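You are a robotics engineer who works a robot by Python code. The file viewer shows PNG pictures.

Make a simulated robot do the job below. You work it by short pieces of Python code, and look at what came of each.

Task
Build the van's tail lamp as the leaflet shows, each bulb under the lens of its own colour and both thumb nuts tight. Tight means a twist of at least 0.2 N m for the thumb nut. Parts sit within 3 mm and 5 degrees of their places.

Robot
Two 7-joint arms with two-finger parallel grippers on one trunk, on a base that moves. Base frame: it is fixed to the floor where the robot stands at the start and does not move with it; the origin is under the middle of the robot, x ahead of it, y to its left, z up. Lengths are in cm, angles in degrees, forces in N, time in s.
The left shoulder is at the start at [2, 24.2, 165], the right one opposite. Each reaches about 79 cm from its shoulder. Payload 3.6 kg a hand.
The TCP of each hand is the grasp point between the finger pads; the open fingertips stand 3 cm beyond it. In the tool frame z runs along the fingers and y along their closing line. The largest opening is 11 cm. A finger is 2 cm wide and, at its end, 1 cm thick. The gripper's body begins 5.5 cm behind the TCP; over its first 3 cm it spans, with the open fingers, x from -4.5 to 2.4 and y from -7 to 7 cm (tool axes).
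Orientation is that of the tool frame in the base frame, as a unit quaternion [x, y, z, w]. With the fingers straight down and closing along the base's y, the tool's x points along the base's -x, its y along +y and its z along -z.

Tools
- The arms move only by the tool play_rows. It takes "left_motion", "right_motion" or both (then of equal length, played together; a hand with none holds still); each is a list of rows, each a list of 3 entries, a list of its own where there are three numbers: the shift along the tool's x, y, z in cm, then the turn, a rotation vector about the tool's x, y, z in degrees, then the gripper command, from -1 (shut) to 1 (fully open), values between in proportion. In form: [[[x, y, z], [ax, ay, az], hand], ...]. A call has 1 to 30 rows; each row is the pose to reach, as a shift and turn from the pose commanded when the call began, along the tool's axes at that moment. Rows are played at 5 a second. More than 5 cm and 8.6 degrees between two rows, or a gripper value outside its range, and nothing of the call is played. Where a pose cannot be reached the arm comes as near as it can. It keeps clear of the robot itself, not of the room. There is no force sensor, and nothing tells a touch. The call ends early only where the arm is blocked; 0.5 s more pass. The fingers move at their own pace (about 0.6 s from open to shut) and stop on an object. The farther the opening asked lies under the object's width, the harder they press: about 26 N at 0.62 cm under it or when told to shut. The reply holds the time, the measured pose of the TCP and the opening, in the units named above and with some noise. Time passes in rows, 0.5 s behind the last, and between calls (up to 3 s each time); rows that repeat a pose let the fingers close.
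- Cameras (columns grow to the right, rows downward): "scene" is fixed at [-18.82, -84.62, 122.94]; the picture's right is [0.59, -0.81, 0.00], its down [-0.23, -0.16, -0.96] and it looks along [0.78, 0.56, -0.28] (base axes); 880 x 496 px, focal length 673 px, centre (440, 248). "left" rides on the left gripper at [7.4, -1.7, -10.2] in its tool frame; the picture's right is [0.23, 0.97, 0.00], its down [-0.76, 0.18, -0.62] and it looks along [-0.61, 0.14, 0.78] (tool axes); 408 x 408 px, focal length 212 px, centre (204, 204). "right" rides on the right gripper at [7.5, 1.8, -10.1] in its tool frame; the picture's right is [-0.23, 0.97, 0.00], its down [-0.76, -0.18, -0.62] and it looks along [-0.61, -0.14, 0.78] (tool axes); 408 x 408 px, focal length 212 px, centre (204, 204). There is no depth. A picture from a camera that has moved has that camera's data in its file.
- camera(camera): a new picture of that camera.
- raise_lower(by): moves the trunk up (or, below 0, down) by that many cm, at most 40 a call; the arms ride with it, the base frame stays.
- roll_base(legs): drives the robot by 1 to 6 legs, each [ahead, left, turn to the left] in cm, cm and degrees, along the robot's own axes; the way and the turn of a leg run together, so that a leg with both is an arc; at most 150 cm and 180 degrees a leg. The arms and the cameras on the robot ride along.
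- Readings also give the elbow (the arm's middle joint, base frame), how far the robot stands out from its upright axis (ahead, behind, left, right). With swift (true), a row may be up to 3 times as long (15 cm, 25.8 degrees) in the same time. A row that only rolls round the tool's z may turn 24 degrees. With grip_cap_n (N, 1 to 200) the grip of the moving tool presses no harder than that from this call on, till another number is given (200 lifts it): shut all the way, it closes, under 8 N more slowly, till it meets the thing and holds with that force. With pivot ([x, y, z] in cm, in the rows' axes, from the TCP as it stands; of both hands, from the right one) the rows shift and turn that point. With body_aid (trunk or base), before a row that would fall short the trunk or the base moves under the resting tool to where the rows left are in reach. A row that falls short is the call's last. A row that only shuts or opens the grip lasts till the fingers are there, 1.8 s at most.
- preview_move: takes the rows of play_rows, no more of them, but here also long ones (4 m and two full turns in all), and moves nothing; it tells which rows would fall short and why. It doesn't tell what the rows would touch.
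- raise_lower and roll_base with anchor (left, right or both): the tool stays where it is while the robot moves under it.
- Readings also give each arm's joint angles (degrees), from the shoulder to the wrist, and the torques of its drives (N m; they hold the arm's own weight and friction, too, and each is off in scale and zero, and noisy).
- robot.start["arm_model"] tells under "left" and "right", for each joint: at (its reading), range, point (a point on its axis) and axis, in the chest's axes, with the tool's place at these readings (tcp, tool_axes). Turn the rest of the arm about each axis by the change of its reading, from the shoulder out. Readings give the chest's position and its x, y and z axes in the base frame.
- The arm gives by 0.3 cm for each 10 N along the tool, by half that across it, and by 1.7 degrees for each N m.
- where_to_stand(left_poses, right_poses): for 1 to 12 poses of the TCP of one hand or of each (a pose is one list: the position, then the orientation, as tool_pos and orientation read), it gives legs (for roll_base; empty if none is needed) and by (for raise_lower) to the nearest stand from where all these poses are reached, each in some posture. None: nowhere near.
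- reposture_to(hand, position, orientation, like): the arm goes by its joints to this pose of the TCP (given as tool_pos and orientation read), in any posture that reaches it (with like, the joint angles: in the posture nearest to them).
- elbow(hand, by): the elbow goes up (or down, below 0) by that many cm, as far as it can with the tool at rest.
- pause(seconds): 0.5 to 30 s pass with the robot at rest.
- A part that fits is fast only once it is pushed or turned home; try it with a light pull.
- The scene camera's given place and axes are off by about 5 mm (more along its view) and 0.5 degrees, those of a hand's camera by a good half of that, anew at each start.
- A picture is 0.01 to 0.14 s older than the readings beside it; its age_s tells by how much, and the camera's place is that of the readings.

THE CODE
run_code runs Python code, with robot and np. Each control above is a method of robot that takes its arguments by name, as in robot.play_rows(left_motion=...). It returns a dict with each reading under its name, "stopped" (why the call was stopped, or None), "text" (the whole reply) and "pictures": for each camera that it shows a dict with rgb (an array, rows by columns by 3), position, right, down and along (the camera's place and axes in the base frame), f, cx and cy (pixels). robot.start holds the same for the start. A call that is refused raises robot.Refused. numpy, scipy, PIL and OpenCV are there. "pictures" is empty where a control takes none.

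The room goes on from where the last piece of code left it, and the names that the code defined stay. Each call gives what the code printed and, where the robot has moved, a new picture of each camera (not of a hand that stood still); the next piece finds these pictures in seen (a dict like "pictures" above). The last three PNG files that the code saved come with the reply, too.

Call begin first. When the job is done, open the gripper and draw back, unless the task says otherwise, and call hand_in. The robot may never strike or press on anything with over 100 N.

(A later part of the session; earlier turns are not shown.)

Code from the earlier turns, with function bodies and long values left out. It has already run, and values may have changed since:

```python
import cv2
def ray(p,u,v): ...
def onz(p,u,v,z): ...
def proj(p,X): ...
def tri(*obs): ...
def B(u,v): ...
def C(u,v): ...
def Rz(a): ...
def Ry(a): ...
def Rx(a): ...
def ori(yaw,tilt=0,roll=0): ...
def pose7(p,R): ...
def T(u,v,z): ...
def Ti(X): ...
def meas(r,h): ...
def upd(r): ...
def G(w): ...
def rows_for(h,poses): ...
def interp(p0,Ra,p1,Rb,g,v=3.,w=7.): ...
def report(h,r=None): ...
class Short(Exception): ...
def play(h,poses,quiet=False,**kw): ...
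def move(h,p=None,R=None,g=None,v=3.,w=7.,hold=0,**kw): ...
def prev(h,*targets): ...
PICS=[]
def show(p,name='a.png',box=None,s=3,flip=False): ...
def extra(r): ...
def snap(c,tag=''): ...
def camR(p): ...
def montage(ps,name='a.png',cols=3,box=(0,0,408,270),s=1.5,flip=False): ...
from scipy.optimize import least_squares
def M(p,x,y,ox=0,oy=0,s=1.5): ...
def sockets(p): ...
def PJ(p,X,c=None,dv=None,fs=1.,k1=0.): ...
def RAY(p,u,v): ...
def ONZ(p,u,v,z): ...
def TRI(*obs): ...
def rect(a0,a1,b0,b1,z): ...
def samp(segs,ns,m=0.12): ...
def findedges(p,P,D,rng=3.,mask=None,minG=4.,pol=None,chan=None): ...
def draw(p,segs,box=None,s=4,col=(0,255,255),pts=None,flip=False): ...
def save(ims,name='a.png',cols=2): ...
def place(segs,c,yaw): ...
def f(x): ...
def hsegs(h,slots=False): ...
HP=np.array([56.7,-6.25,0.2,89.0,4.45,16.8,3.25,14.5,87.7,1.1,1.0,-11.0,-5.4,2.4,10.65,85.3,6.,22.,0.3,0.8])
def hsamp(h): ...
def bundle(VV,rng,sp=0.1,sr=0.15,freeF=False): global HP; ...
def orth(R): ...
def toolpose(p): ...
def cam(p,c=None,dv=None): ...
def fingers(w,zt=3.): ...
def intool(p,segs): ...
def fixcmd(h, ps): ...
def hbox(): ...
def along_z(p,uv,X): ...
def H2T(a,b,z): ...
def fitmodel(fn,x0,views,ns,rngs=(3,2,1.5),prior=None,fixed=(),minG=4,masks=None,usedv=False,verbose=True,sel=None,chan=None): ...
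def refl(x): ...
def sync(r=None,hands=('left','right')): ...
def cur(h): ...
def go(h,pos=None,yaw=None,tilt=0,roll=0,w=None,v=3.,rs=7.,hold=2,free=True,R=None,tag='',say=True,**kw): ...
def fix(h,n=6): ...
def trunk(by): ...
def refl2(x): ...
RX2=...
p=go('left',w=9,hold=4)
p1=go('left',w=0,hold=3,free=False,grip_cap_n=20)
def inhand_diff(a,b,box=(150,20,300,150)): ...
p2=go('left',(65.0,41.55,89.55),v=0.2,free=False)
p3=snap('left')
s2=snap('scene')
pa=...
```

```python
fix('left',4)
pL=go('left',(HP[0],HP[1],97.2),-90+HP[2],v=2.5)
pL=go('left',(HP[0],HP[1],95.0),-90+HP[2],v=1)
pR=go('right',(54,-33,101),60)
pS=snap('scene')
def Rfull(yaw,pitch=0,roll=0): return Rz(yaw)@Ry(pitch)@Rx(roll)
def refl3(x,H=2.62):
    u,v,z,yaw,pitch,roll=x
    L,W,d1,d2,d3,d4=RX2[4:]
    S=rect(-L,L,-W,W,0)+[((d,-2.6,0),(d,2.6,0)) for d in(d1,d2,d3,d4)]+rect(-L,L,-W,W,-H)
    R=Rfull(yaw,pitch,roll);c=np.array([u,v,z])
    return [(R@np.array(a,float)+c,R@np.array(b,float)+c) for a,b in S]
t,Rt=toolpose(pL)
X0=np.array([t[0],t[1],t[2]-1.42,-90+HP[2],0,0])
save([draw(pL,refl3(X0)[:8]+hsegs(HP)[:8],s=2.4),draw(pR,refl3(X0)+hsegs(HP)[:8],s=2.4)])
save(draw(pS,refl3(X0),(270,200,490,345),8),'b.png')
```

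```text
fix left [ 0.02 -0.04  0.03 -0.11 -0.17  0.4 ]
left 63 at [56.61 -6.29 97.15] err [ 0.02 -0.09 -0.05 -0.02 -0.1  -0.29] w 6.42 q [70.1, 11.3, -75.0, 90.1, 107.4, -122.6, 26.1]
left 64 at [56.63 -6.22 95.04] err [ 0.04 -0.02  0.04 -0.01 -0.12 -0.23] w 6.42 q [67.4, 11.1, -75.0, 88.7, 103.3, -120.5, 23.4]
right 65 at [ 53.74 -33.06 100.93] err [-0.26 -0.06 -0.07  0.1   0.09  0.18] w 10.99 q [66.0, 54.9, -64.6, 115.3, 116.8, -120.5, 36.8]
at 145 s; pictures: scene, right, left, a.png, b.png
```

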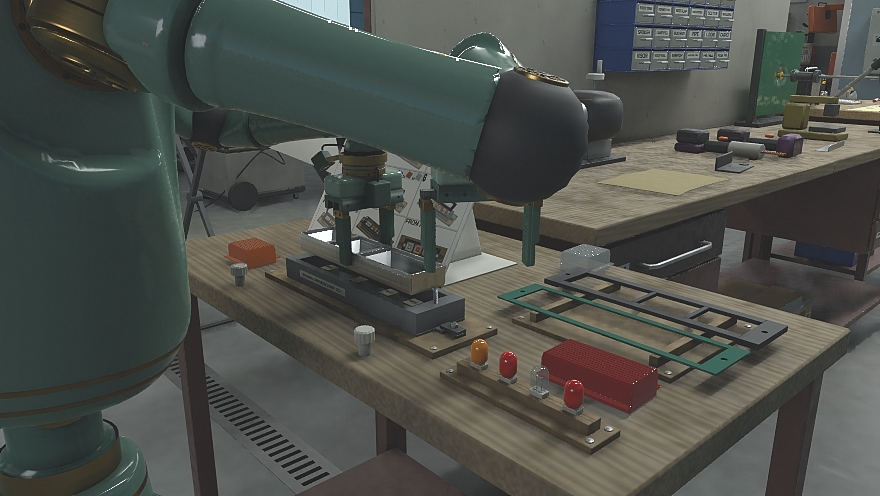

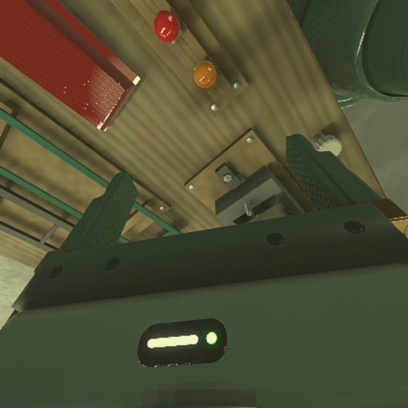

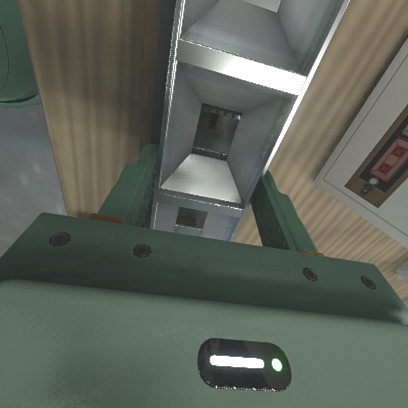

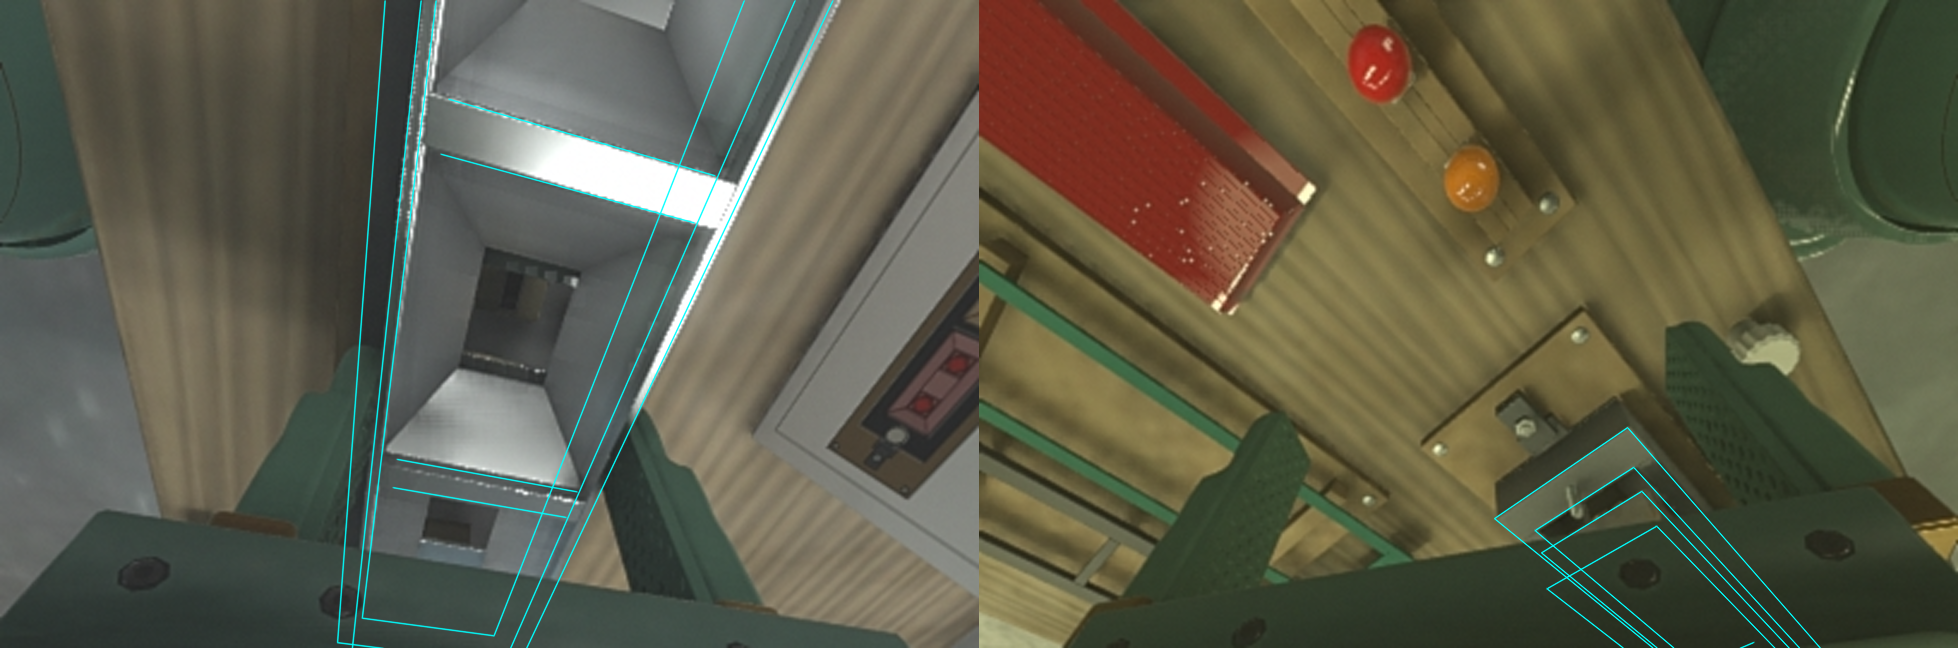

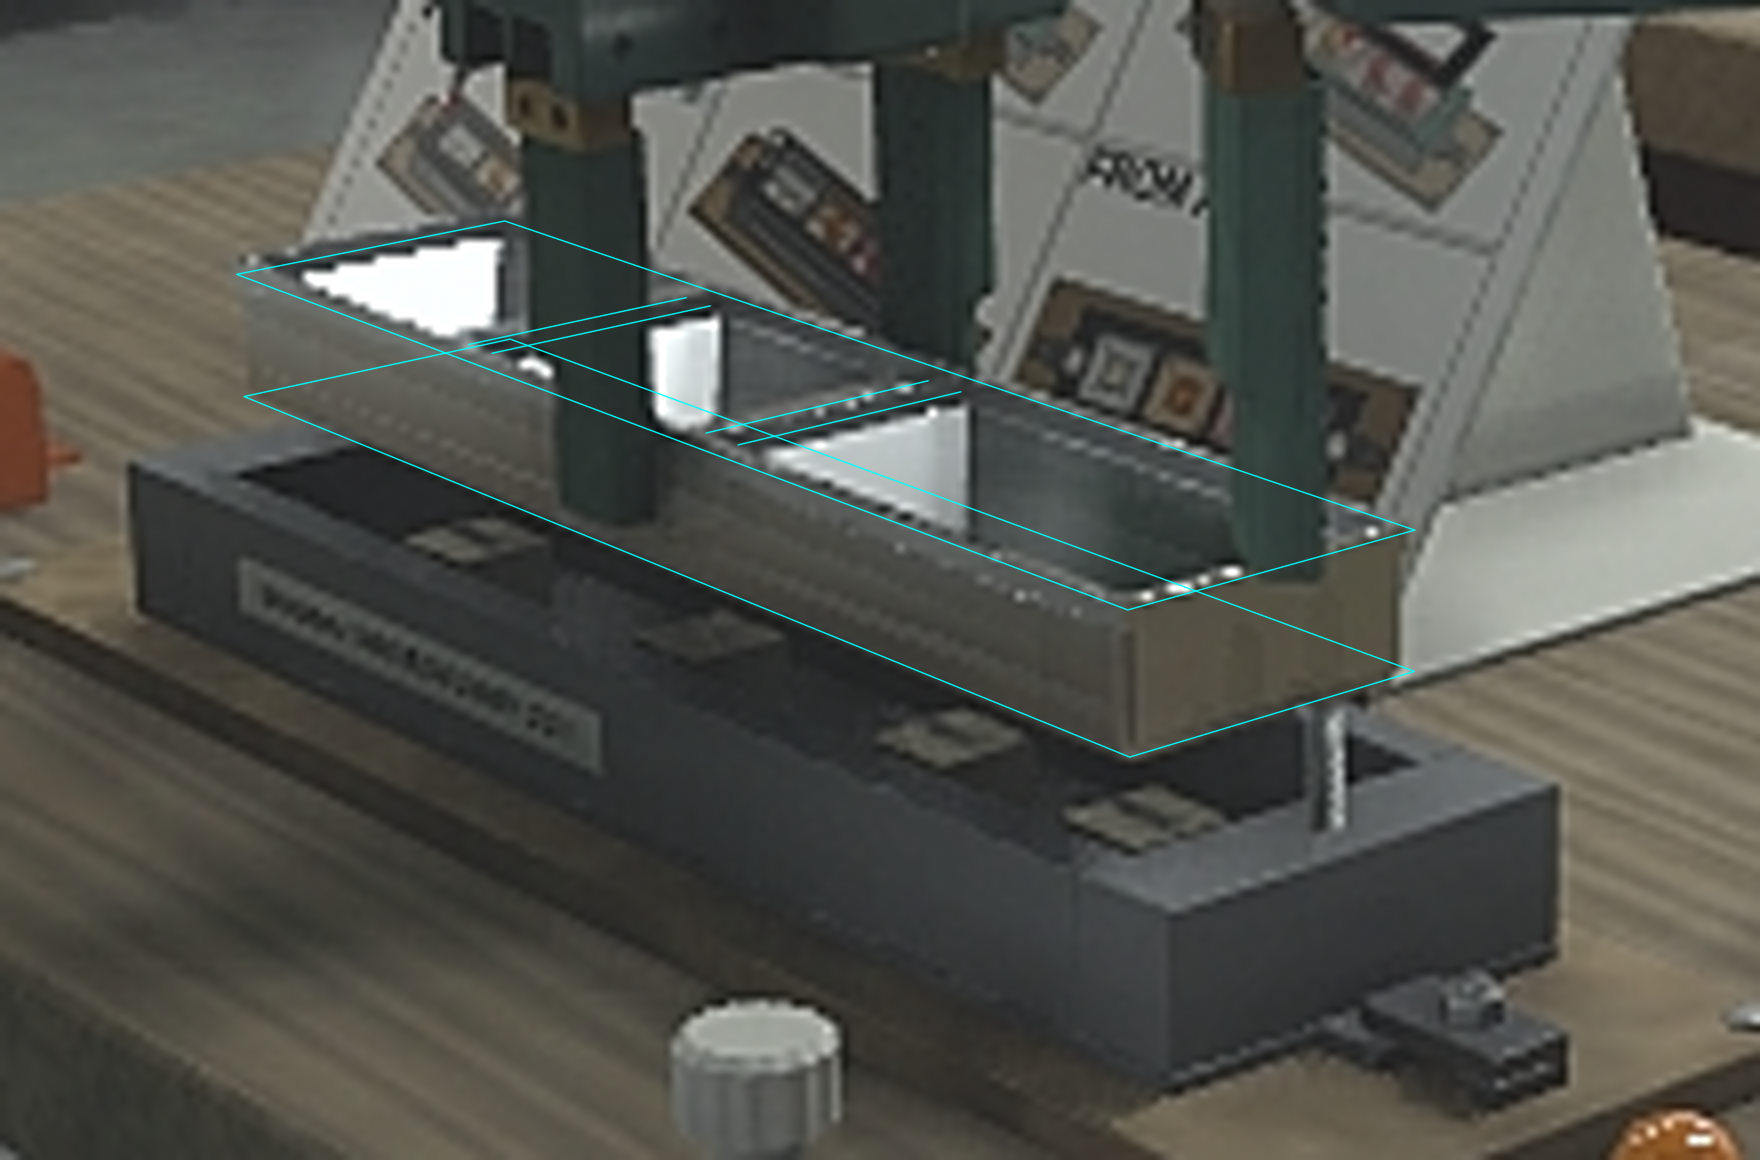

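```python
pR=go('right',(56.5,-24,103),90)
pL=snap('left');pS=snap('scene')
def gmask(p,w=None,grow=3):
    # mask of the gripper for any opening
    h=p['cam'];w=p['w'] if w is None else w
    m=np.ones((408,408),np.uint8)
    body={'left':[(0,240),(36,208),(330,250),(408,290),(408,408),(0,408)],'right':[(0,300),(45,252),(380,198),(408,215),(408,408),(0,408)]}[h]
    cv2.fillPoly(m,[np.array(body)],0)
    t,R=toolpose(p);t=t+p.get('dv',np.zeros(6))[:3]
    for sg in(-1,1):
        for (z0,z1,th) in((0.8,3,1.05),(-5.5,1.0,1.6),(-5.5,-3.5,2.0)):
            c=np.array([(x,sg*(w/2+y),z) for x in(-1.05,1.05) for y in(0,th) for z in(z0,z1)])
            q=PJ(p,t+c@R.T);cv2.fillConvexPoly(m,cv2.convexHull(np.round(q).astype(np.int32)),0)
    return cv2.erode(m,np.ones((grow,grow),np.uint8))
def selR(p,P,D):
    n=len(P);k=np.zeros(n,bool)
    if p['cam']=='left': k[:84]=True
    elif p['cam']=='right': k[:84]=True;k[84+24:84+30]=True
    else: k[84:]=True;k[84:84+24]=False;k[84+54:]=False
    return k
ns=[24,6,24,6,6,6,6,6,24,6,24,6]
print([ (i,np.round(s[0],1),np.round(s[1],1)) for i,s in enumerate(refl3(X0))])
save([draw(pL,refl3(X0)[:8],s=2.4),draw(pR,refl3(X0)+hsegs(HP)[:8],s=2.4)])
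save(draw(pR,[],(100,60,320,250),6),'b.png')
```

```text
right 67 at [ 56.33 -24.04 102.99] err [-0.17 -0.04 -0.01 -0.13  0.04  0.15] w 10.99 q [72.7, 38.3, -67.9, 108.3, 121.4, -128.5, 20.8]
[(0, array([53.3,  8.2, 93.6]), array([ 53.4, -20.6,  93.6])), (1, array([ 53.4, -20.6,  93.6]), array([ 60. , -20.6,  93.6])), (2, array([ 60. , -20.6,  93.6]), array([59.8,  8.2, 93.6])), (3, array([59.8,  8.2, 93.6]), array([53.3,  8.2, 93.6])), (4, array([54. ,  0.5, 93.6]), array([59.2,  0.5, 93.6])), (5, array([54. , -0.3, 93.6]), array([59.2, -0.3, 93.6])), (6, array([54. , -7.5, 93.6]), array([59.2, -7.5, 93.6])), (7, array([54. , -8.5, 93.6]), array([59.2, -8.5, 93.6])), (8, array([53.3,  8.2, 91. ]), array([ 53.4, -20.6,  91. ])), (9, array([ 53.4, -20.6,  91. ]), array([ 60. , -20.6,  91. ])), (10, array([ 60. , -20.6,  91. ]), array([59.8,  8.2, 91. ])), (11, array([59.8,  8.2, 91. ]), array([53.3,  8.2, 91. ]))]
at 147 s; pictures: scene, right, a.png, b.png
```

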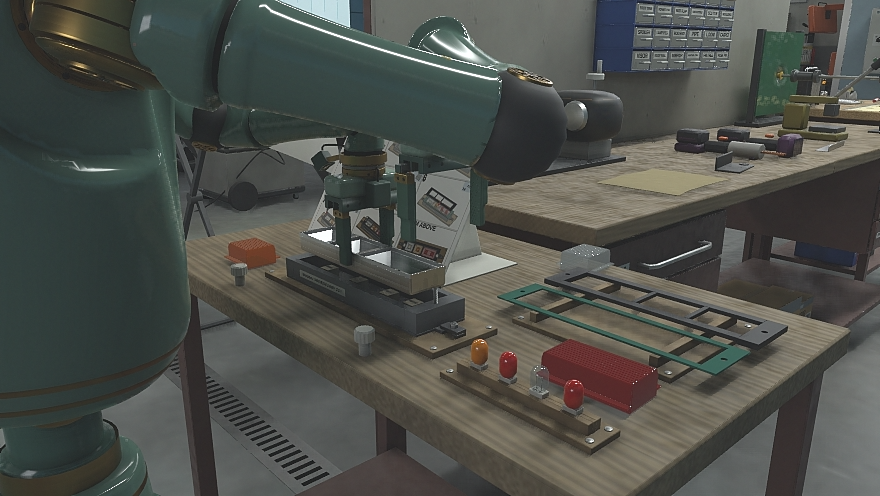

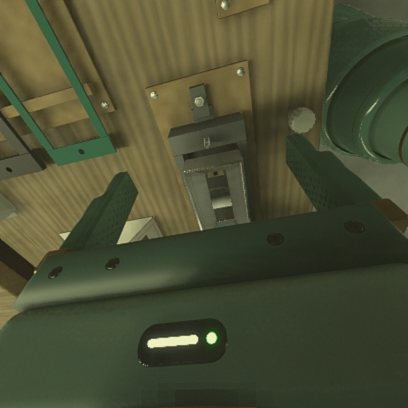

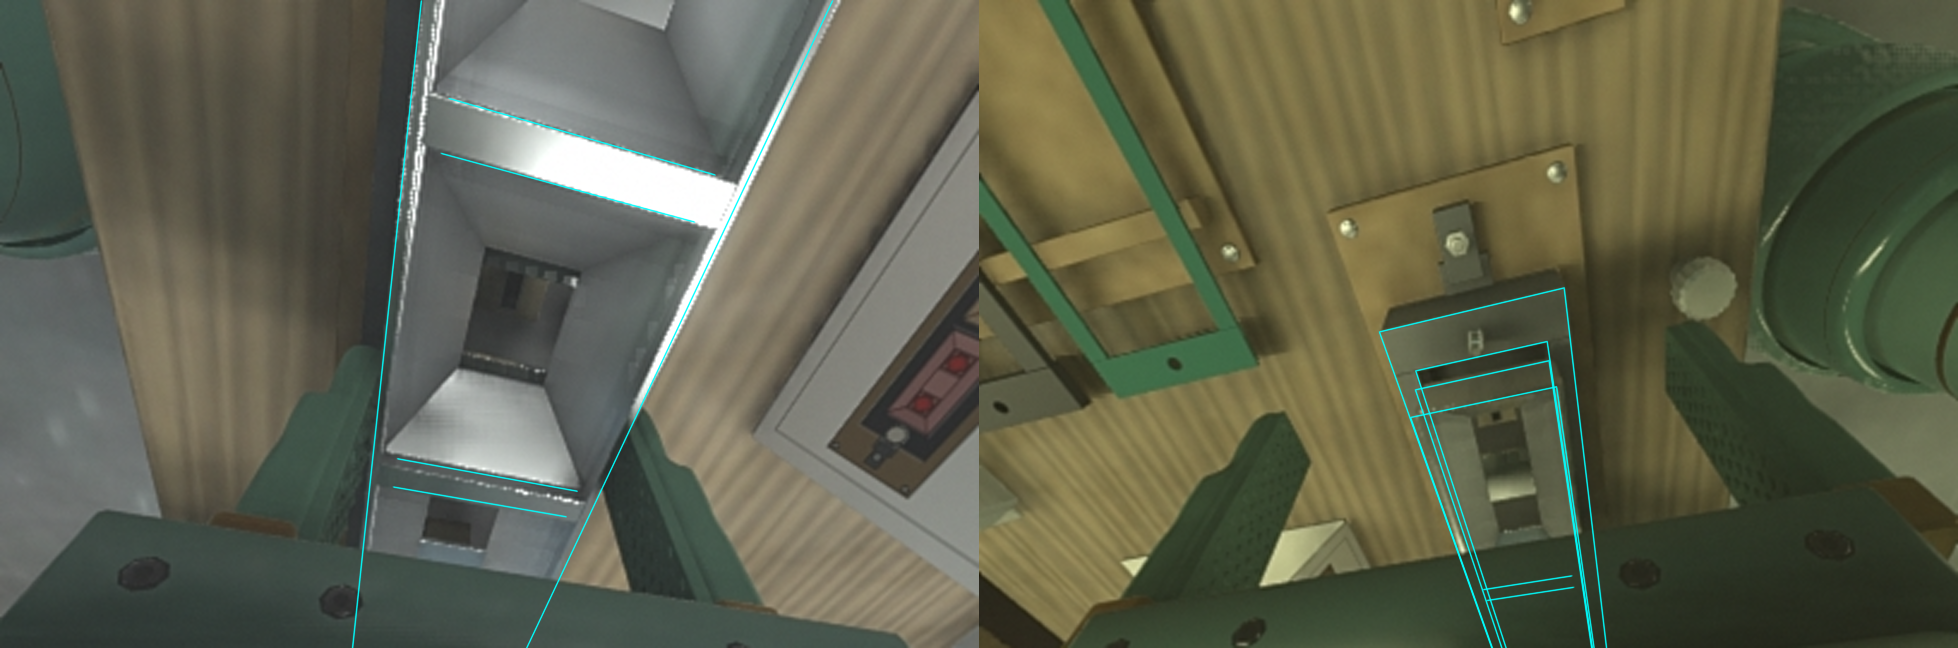

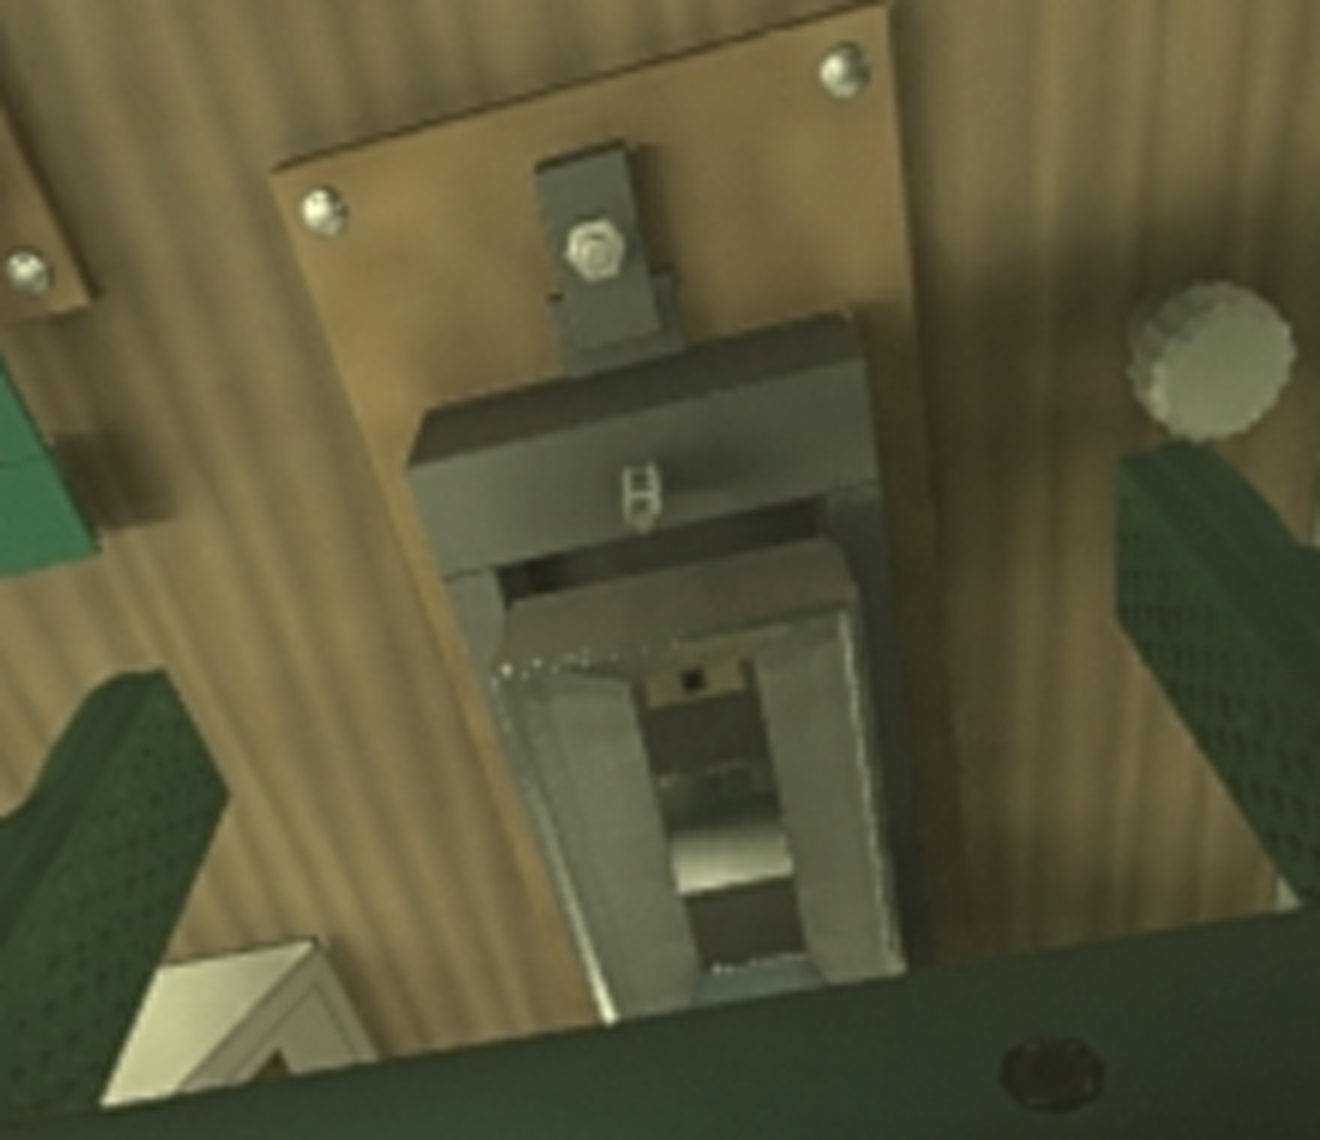

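```python
def segsel(ns,table):
    ids=np.concatenate([[i]*n for i,n in enumerate(ns)]).astype(int)
    return lambda p,P,D: np.isin(ids,table[p['cam']])
def locate(p,rngs=(3,2),use=None,mask=None):
    """refine this view's position from the housing outline"""
    S=hsegs(HP);ns=[6,24,6,24]*2+[0]*16+[8,0,8,24]
    if use is not None: ns=[n if i in use else 0 for i,n in enumerate(ns)]
    P,D=samp([s for s,n in zip(S,ns) if n],[n for n in ns if n]);dv=np.zeros(6)
    for rng in rngs:
        ok,q,n=findedges(p,P,D,rng,mask=gmask(p) if mask is None else mask,minG=3)
        def f(x):
            e=((PJ(p,P[ok],None,np.r_[x,0,0,0])-q[ok])*n[ok]).sum(1)/.5
            return np.r_[np.sign(e)*np.sqrt(np.log1p(e**2)),x/0.05]
        s=least_squares(f,dv[:3]);dv=np.r_[s.x,0,0,0];p['dv']=dv
    print('locate',p['i'],dv[:3],ok.sum(),'%.2f'%(np.median(np.abs(s.fun[:-3]))*.5));return dv
locate(pR,use=[0,1,4,24,27])
ns=[24,6,24,6,6,6,6,6,24,6,24,6]
sel=segsel(ns,{'left':[0,2,4,5,6,7],'right':[0,1,2,9],'scene':[8,9,2,3]})
X1=fitmodel(refl3,X0,[pL,pR,pS],ns,sel=sel,masks=[gmask(pL),gmask(pR),None],prior=[1,1,1,2,2,.3],minG=2.5,rngs=(2.5,2,1.5))
print(X0,HP[:3])
save([draw(pL,refl3(X1)[:8],(120,0,380,250),3),draw(pR,refl3(X1)[:10],(160,130,280,240),7)])
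save(draw(pS,refl3(X1),(270,200,490,345),8),'b.png')
```

```text
locate 67 [0.03 0.01 0.02] 40 0.11
fit [ 56.56  -6.22  93.74 -90.32   0.21   0.59] n 108 med px 0.29
[ 56.63  -6.22  93.62 -89.69   0.     0.  ] [56.59 -6.2   0.31]
at 147 s; pictures: a.png, b.png
```

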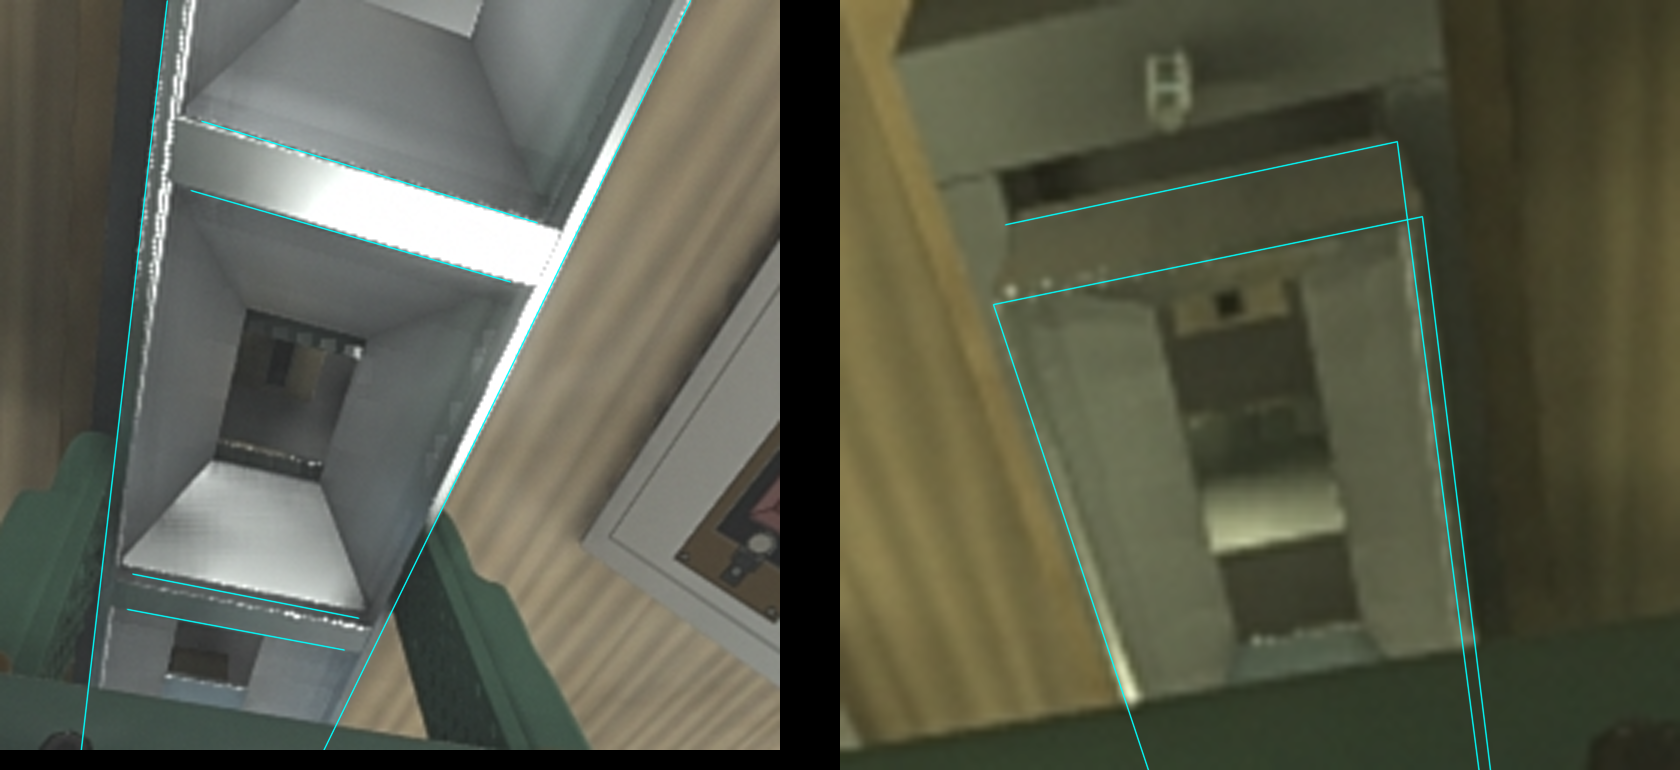

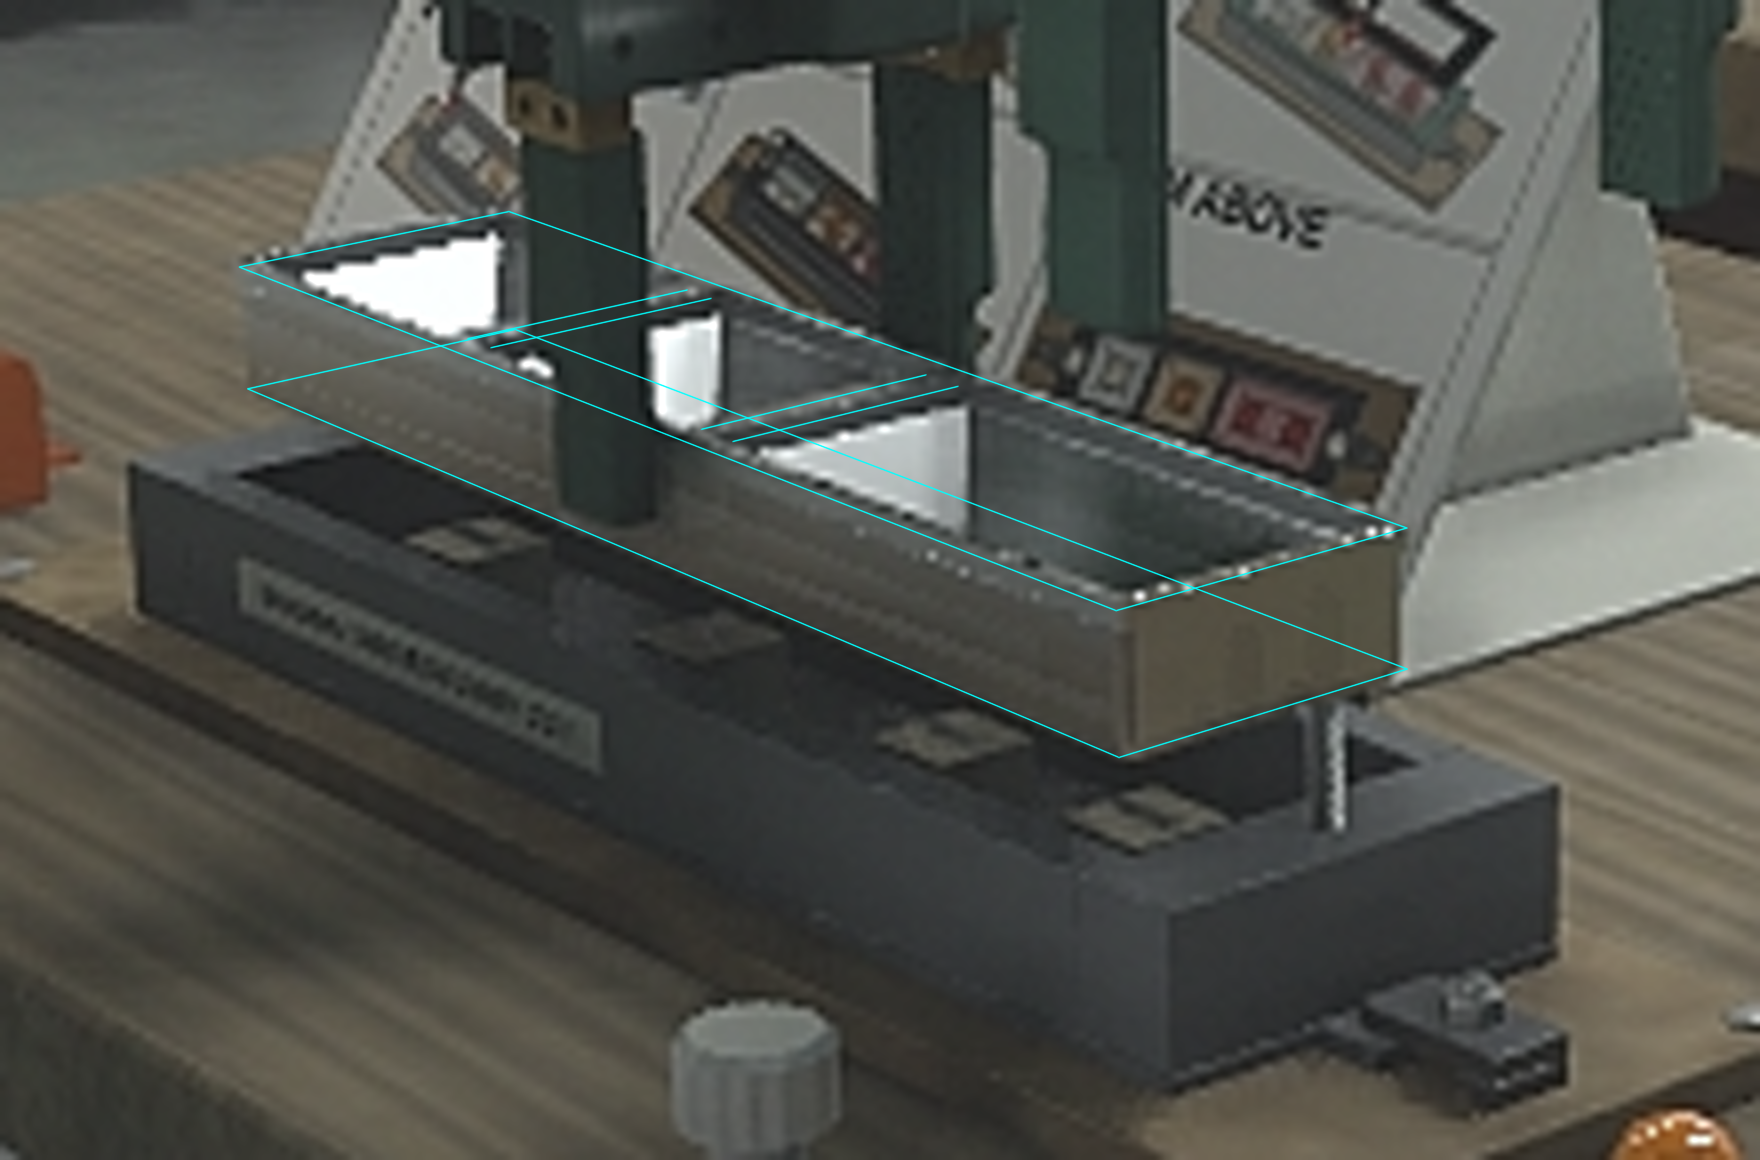

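```python
pL=go('left',(HP[0],HP[1],93.55),-90+HP[2]+0.4,v=0.7)
pR=snap('right');pS=snap('scene');pR['dv']=PICS[67]['dv']
X0=X1.copy();X0[2]-=1.5;X0[3]+=.4
X2=fitmodel(refl3,X0,[pL,pR,pS],ns,sel=sel,masks=[gmask(pL),gmask(pR),None],prior=[1,1,1,2,2,.3],minG=2.5,rngs=(2,1.5))
save([draw(pR,[],(160,120,280,230),8),draw(pS,[],(275,230,475,340),8)],cols=1)
```

```text
left 70 at [56.52 -6.21 93.63] err [-0.07 -0.01  0.08  0.02 -0.02 -0.25] w 6.42 q [64.8, 10.7, -74.1, 87.6, 100.3, -119.9, 22.2]
fit [ 56.5   -6.22  92.28 -89.52   0.43   0.62] n 110 med px 0.32
at 148 s; pictures: scene, left, a.png
```

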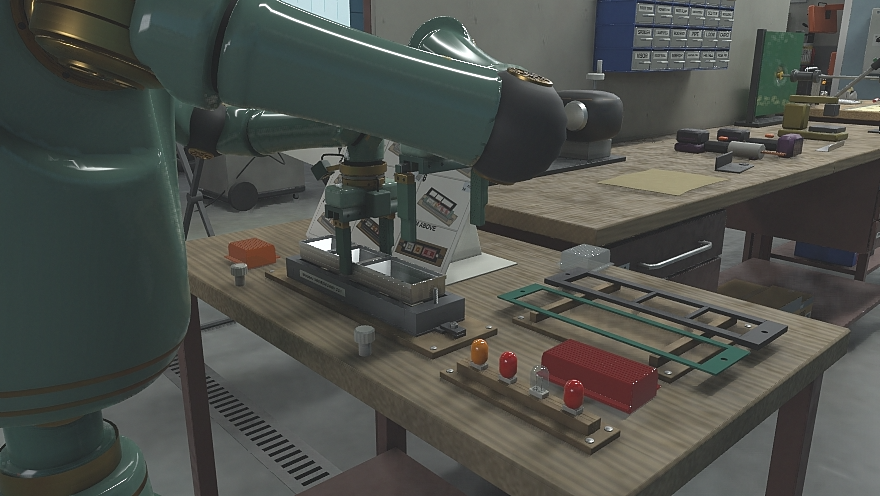

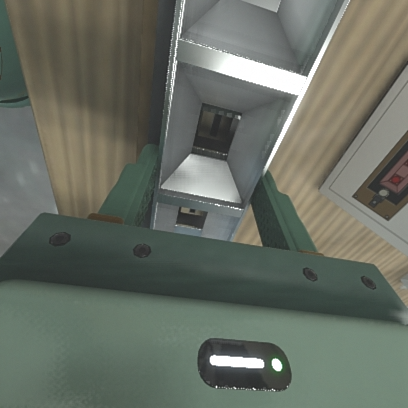

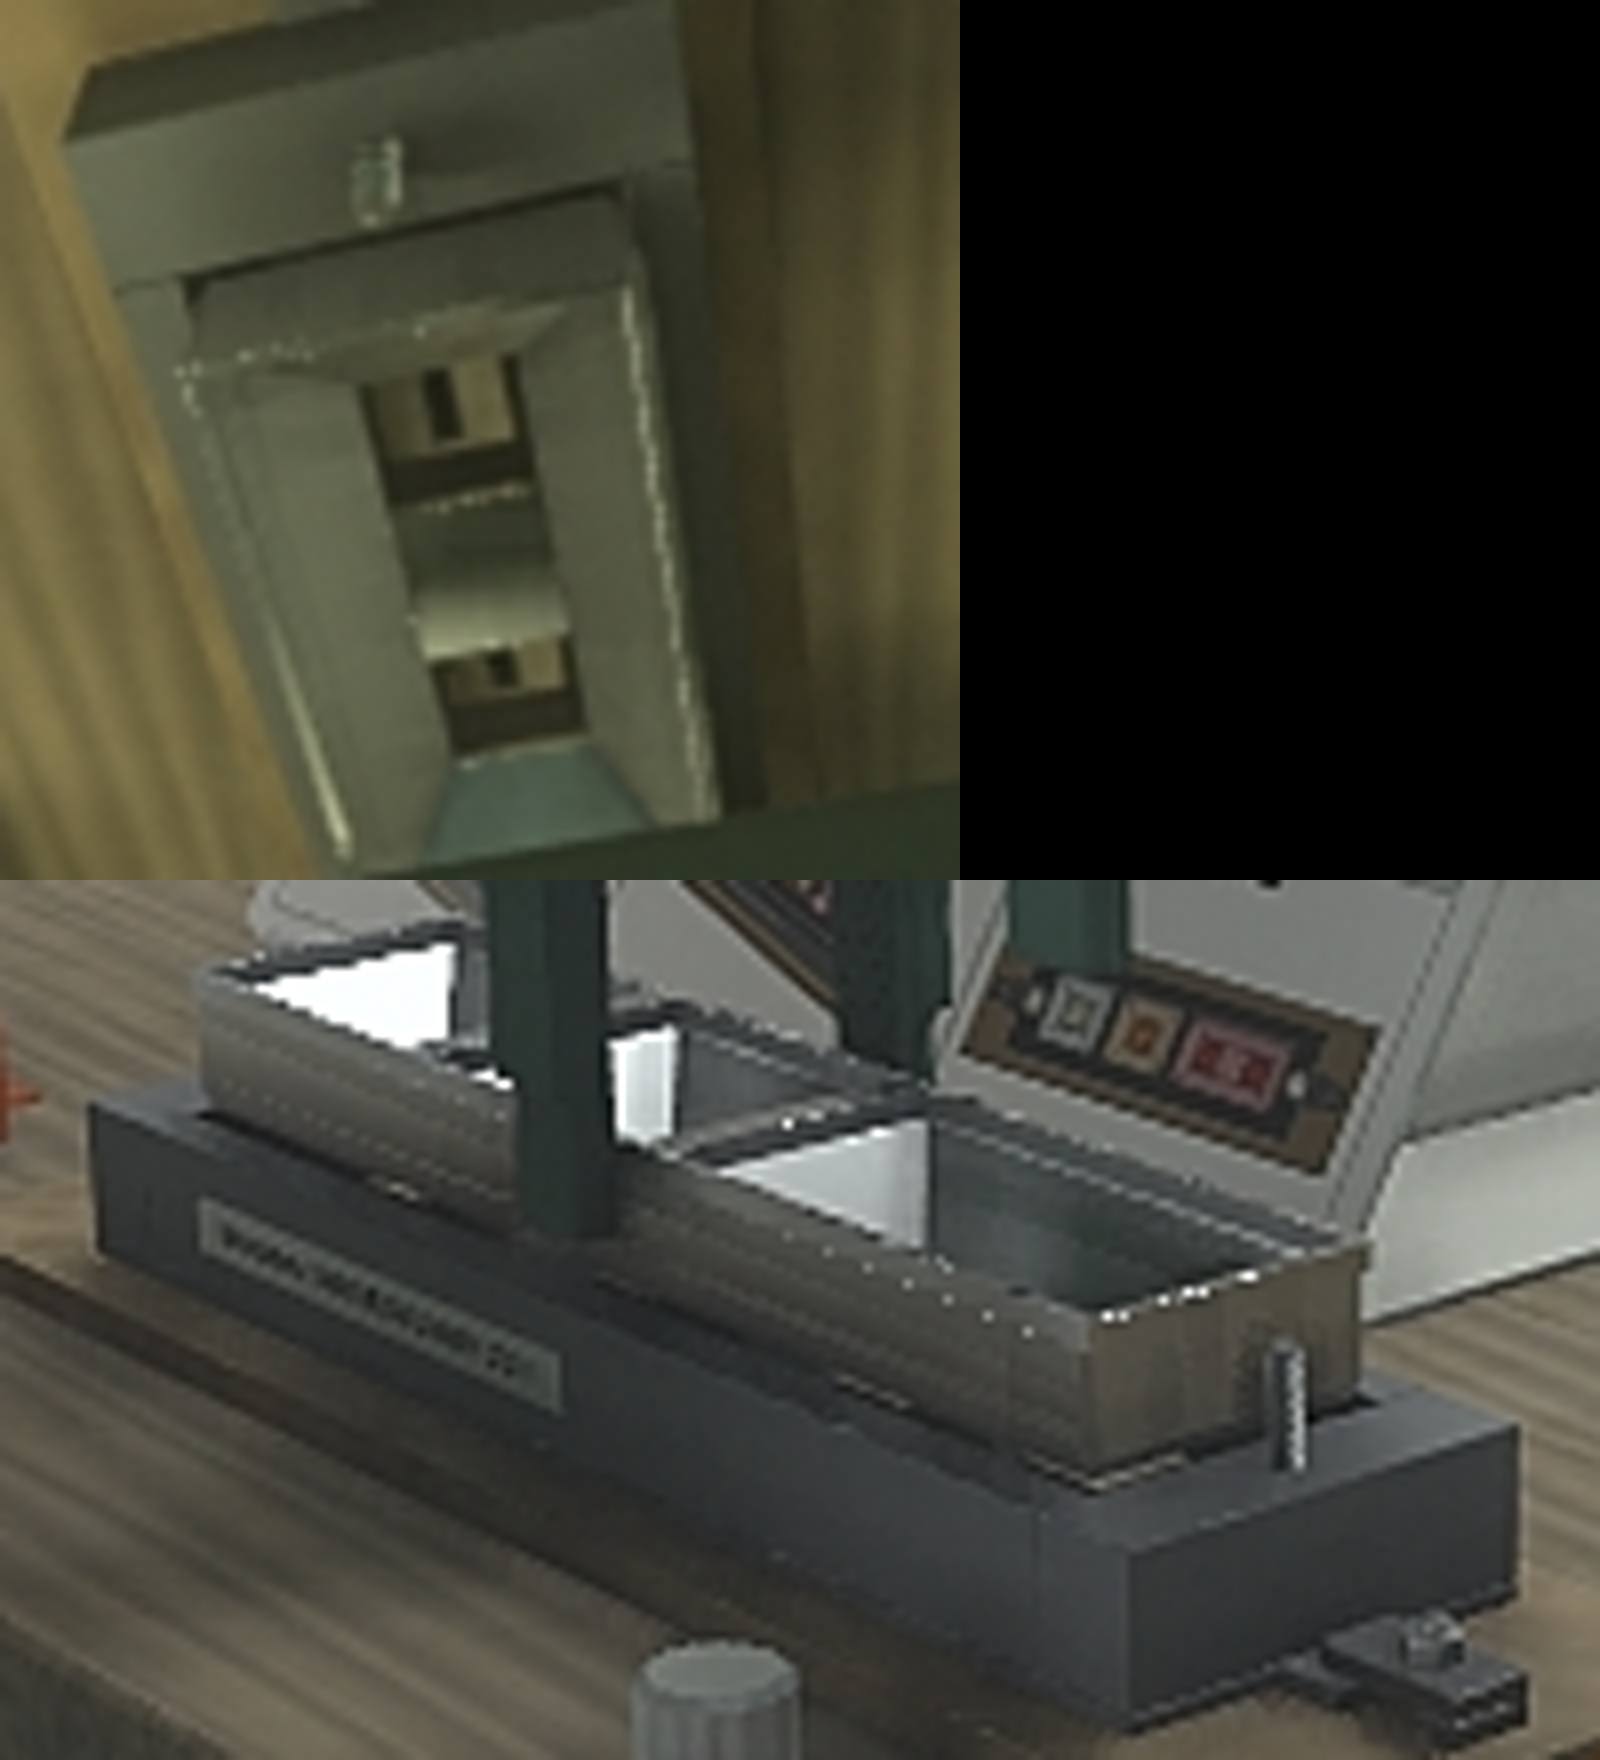

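```python
pb=pL
pL=go('left',(HP[0]+0.03,HP[1],92.36),-90+HP[2]+0.35,v=0.3,free=False)
print(inhand_diff(pb,pL))
pR=snap('right');pS=snap('scene')
save([draw(pR,[],(160,120,280,230),8),draw(pS,[],(275,230,475,340),8)],cols=1)
```

```text
left 73 at [56.7  -6.27 92.57] err [ 0.08 -0.07  0.21 -0.39 -0.02 -0.16] w 6.43 q [63.5, 10.5, -73.9, 86.5, 98.2, -118.3, 20.1]
((-0.3510723238686495, -0.1202133358201678), 0.8440076493628231)
at 149 s; pictures: scene, left, a.png
```

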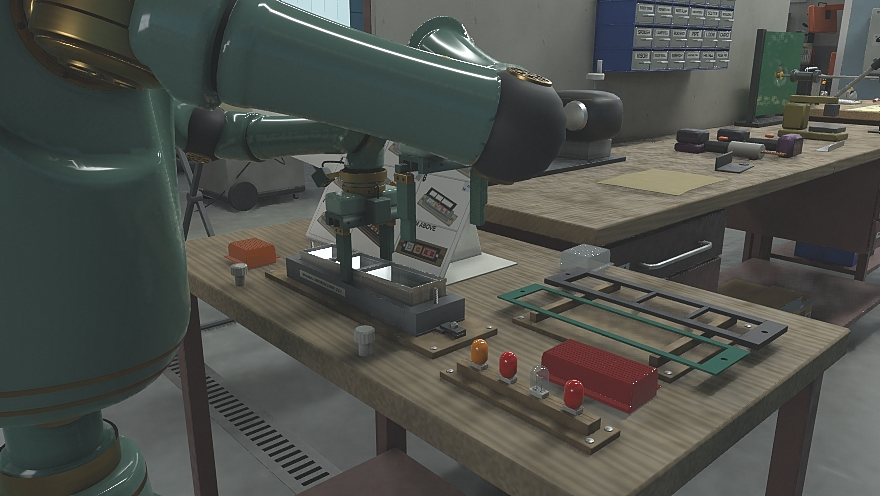

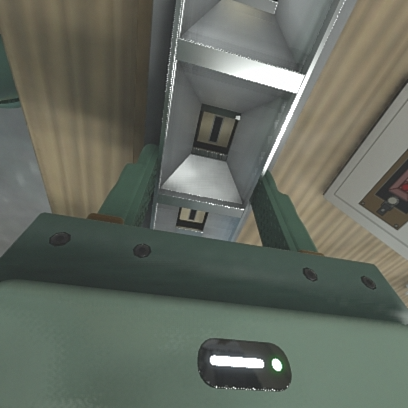

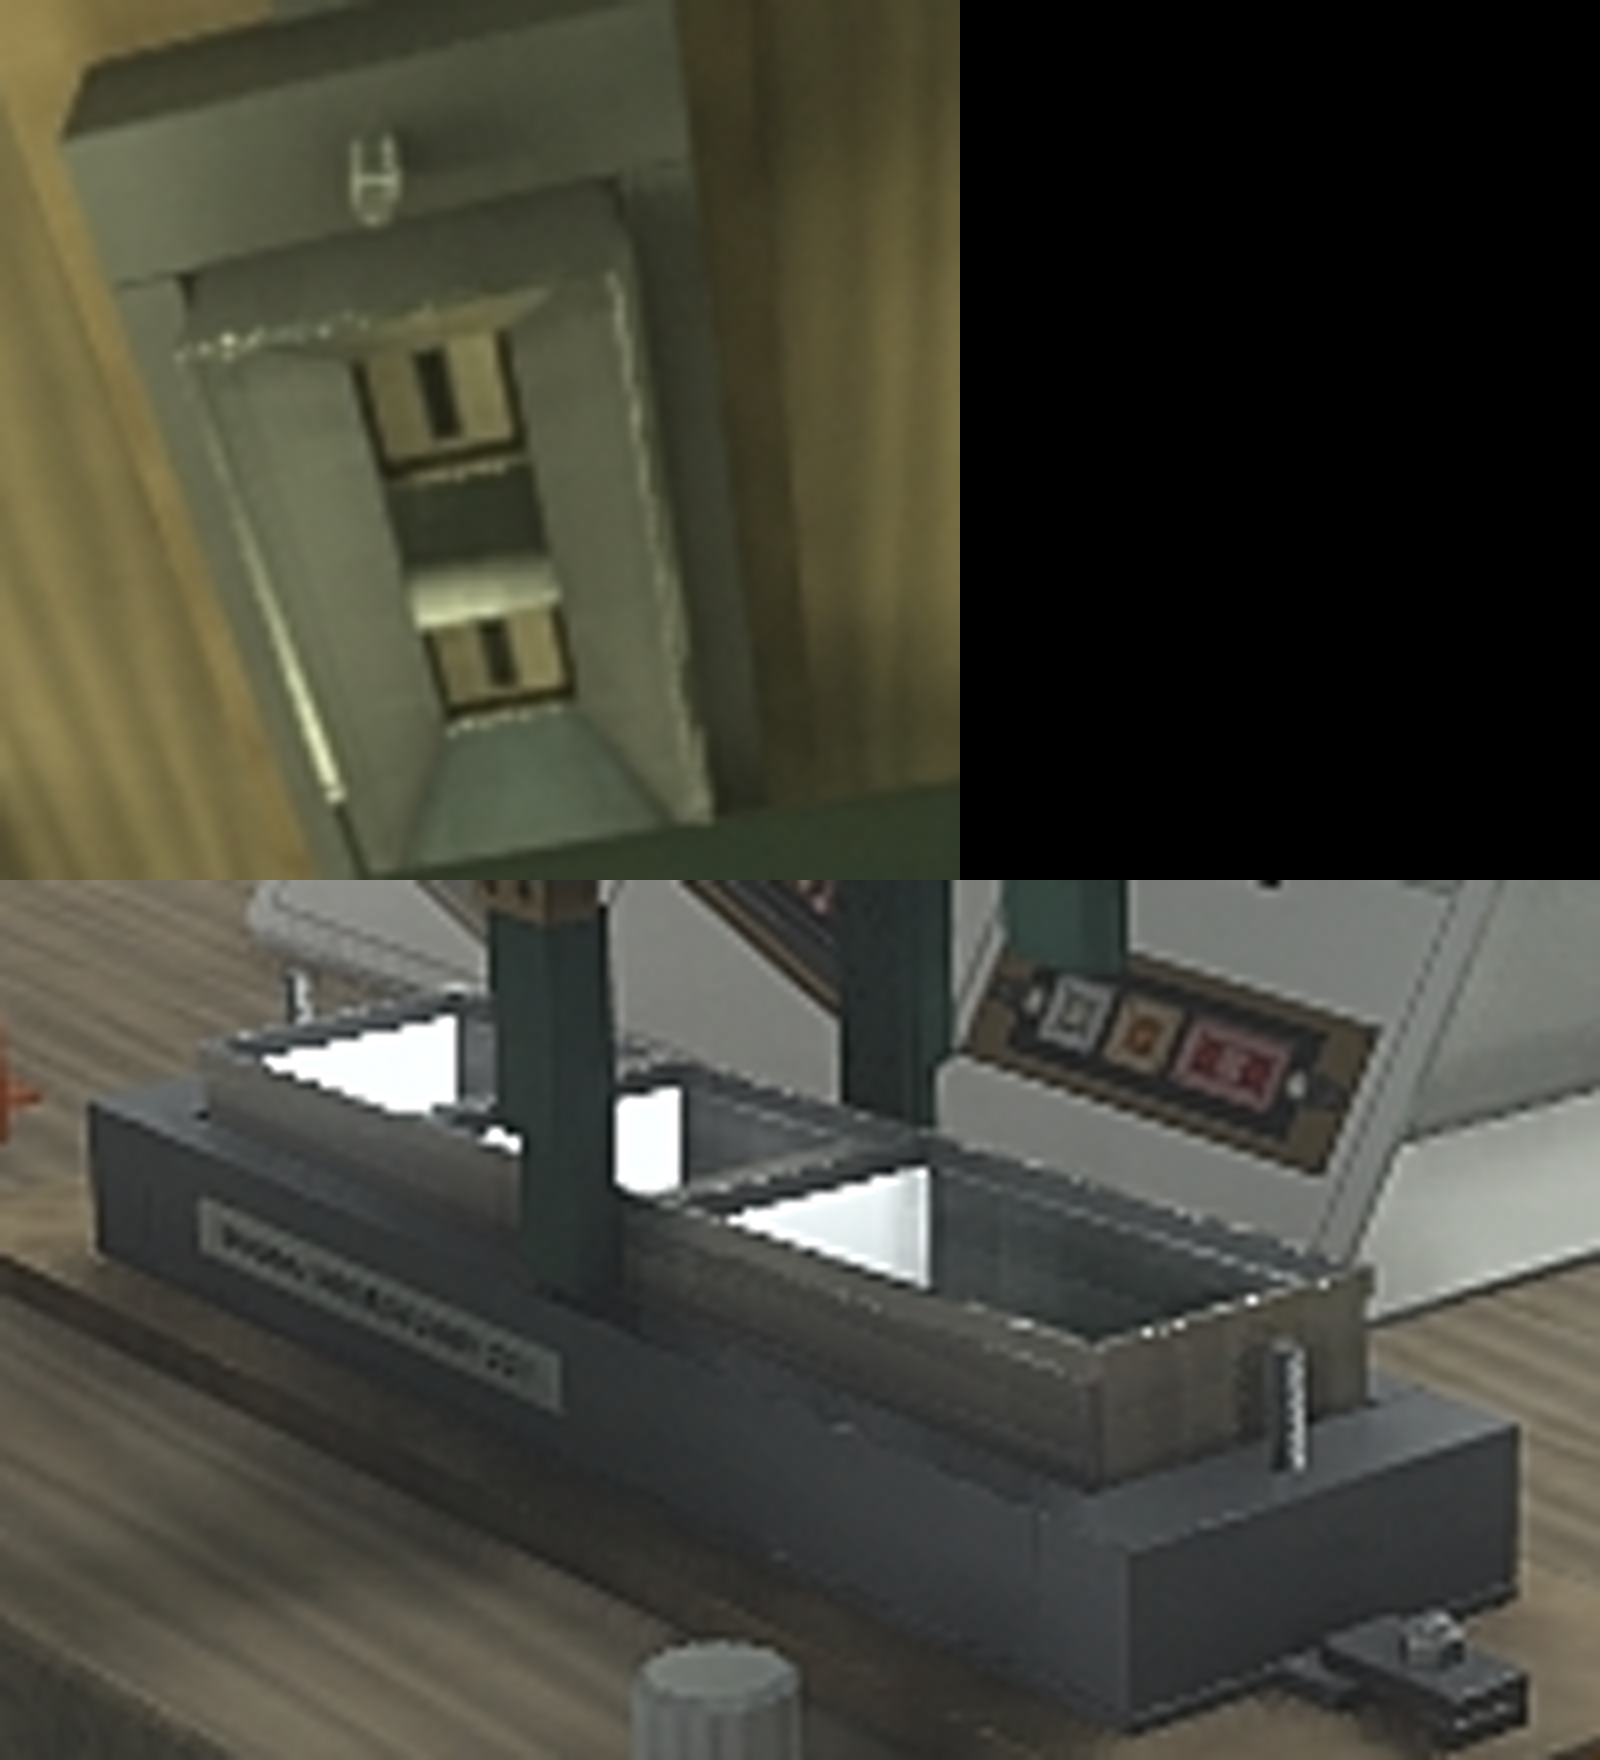

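```python
pR['dv']=PICS[67]['dv']
X0=np.array([56.65,-6.27,91.2,-89.6,-1.6,0])
sel2=segsel(ns,{'left':[0,2,4,5,6,7],'right':[0,1,2],'scene':[0,1,2,3]})
X3=fitmodel(refl3,X0,[pL,pR,pS],ns,sel=sel2,masks=[gmask(pL),gmask(pR),None],prior=[1,1,1,2,2,.3],minG=2.5,rngs=(2,1.5))
print(np.array(refl3(X3))[8:,0])
def hole(sv): 
    return place(rect(-1.1,1.1,sv-1.1,sv+1.1,HP[8]),np.array([HP[0],HP[1],0]),HP[2])
SK=sum([hole(s) for s in HP[11:15]],[])
save([draw(pR,refl3(X3)[:10]+hsegs(HP)[4:8]+SK,(160,120,280,230),8),draw(pL,refl3(X3)[:8]+SK,(140,0,340,240),3.6)],cols=2)
save(draw(pS,refl3(X3),(275,230,475,340),8),'b.png')
```

```text
fit [ 56.63  -6.22  91.29 -89.98  -2.33  -0.74] n 107 med px 0.28
[[ 53.33   8.05  88.13]
 [ 53.34 -20.7   89.3 ]
 [ 59.86 -20.7   89.22]
 [ 59.85   8.05  88.05]]
at 149 s; pictures: a.png, b.png
```

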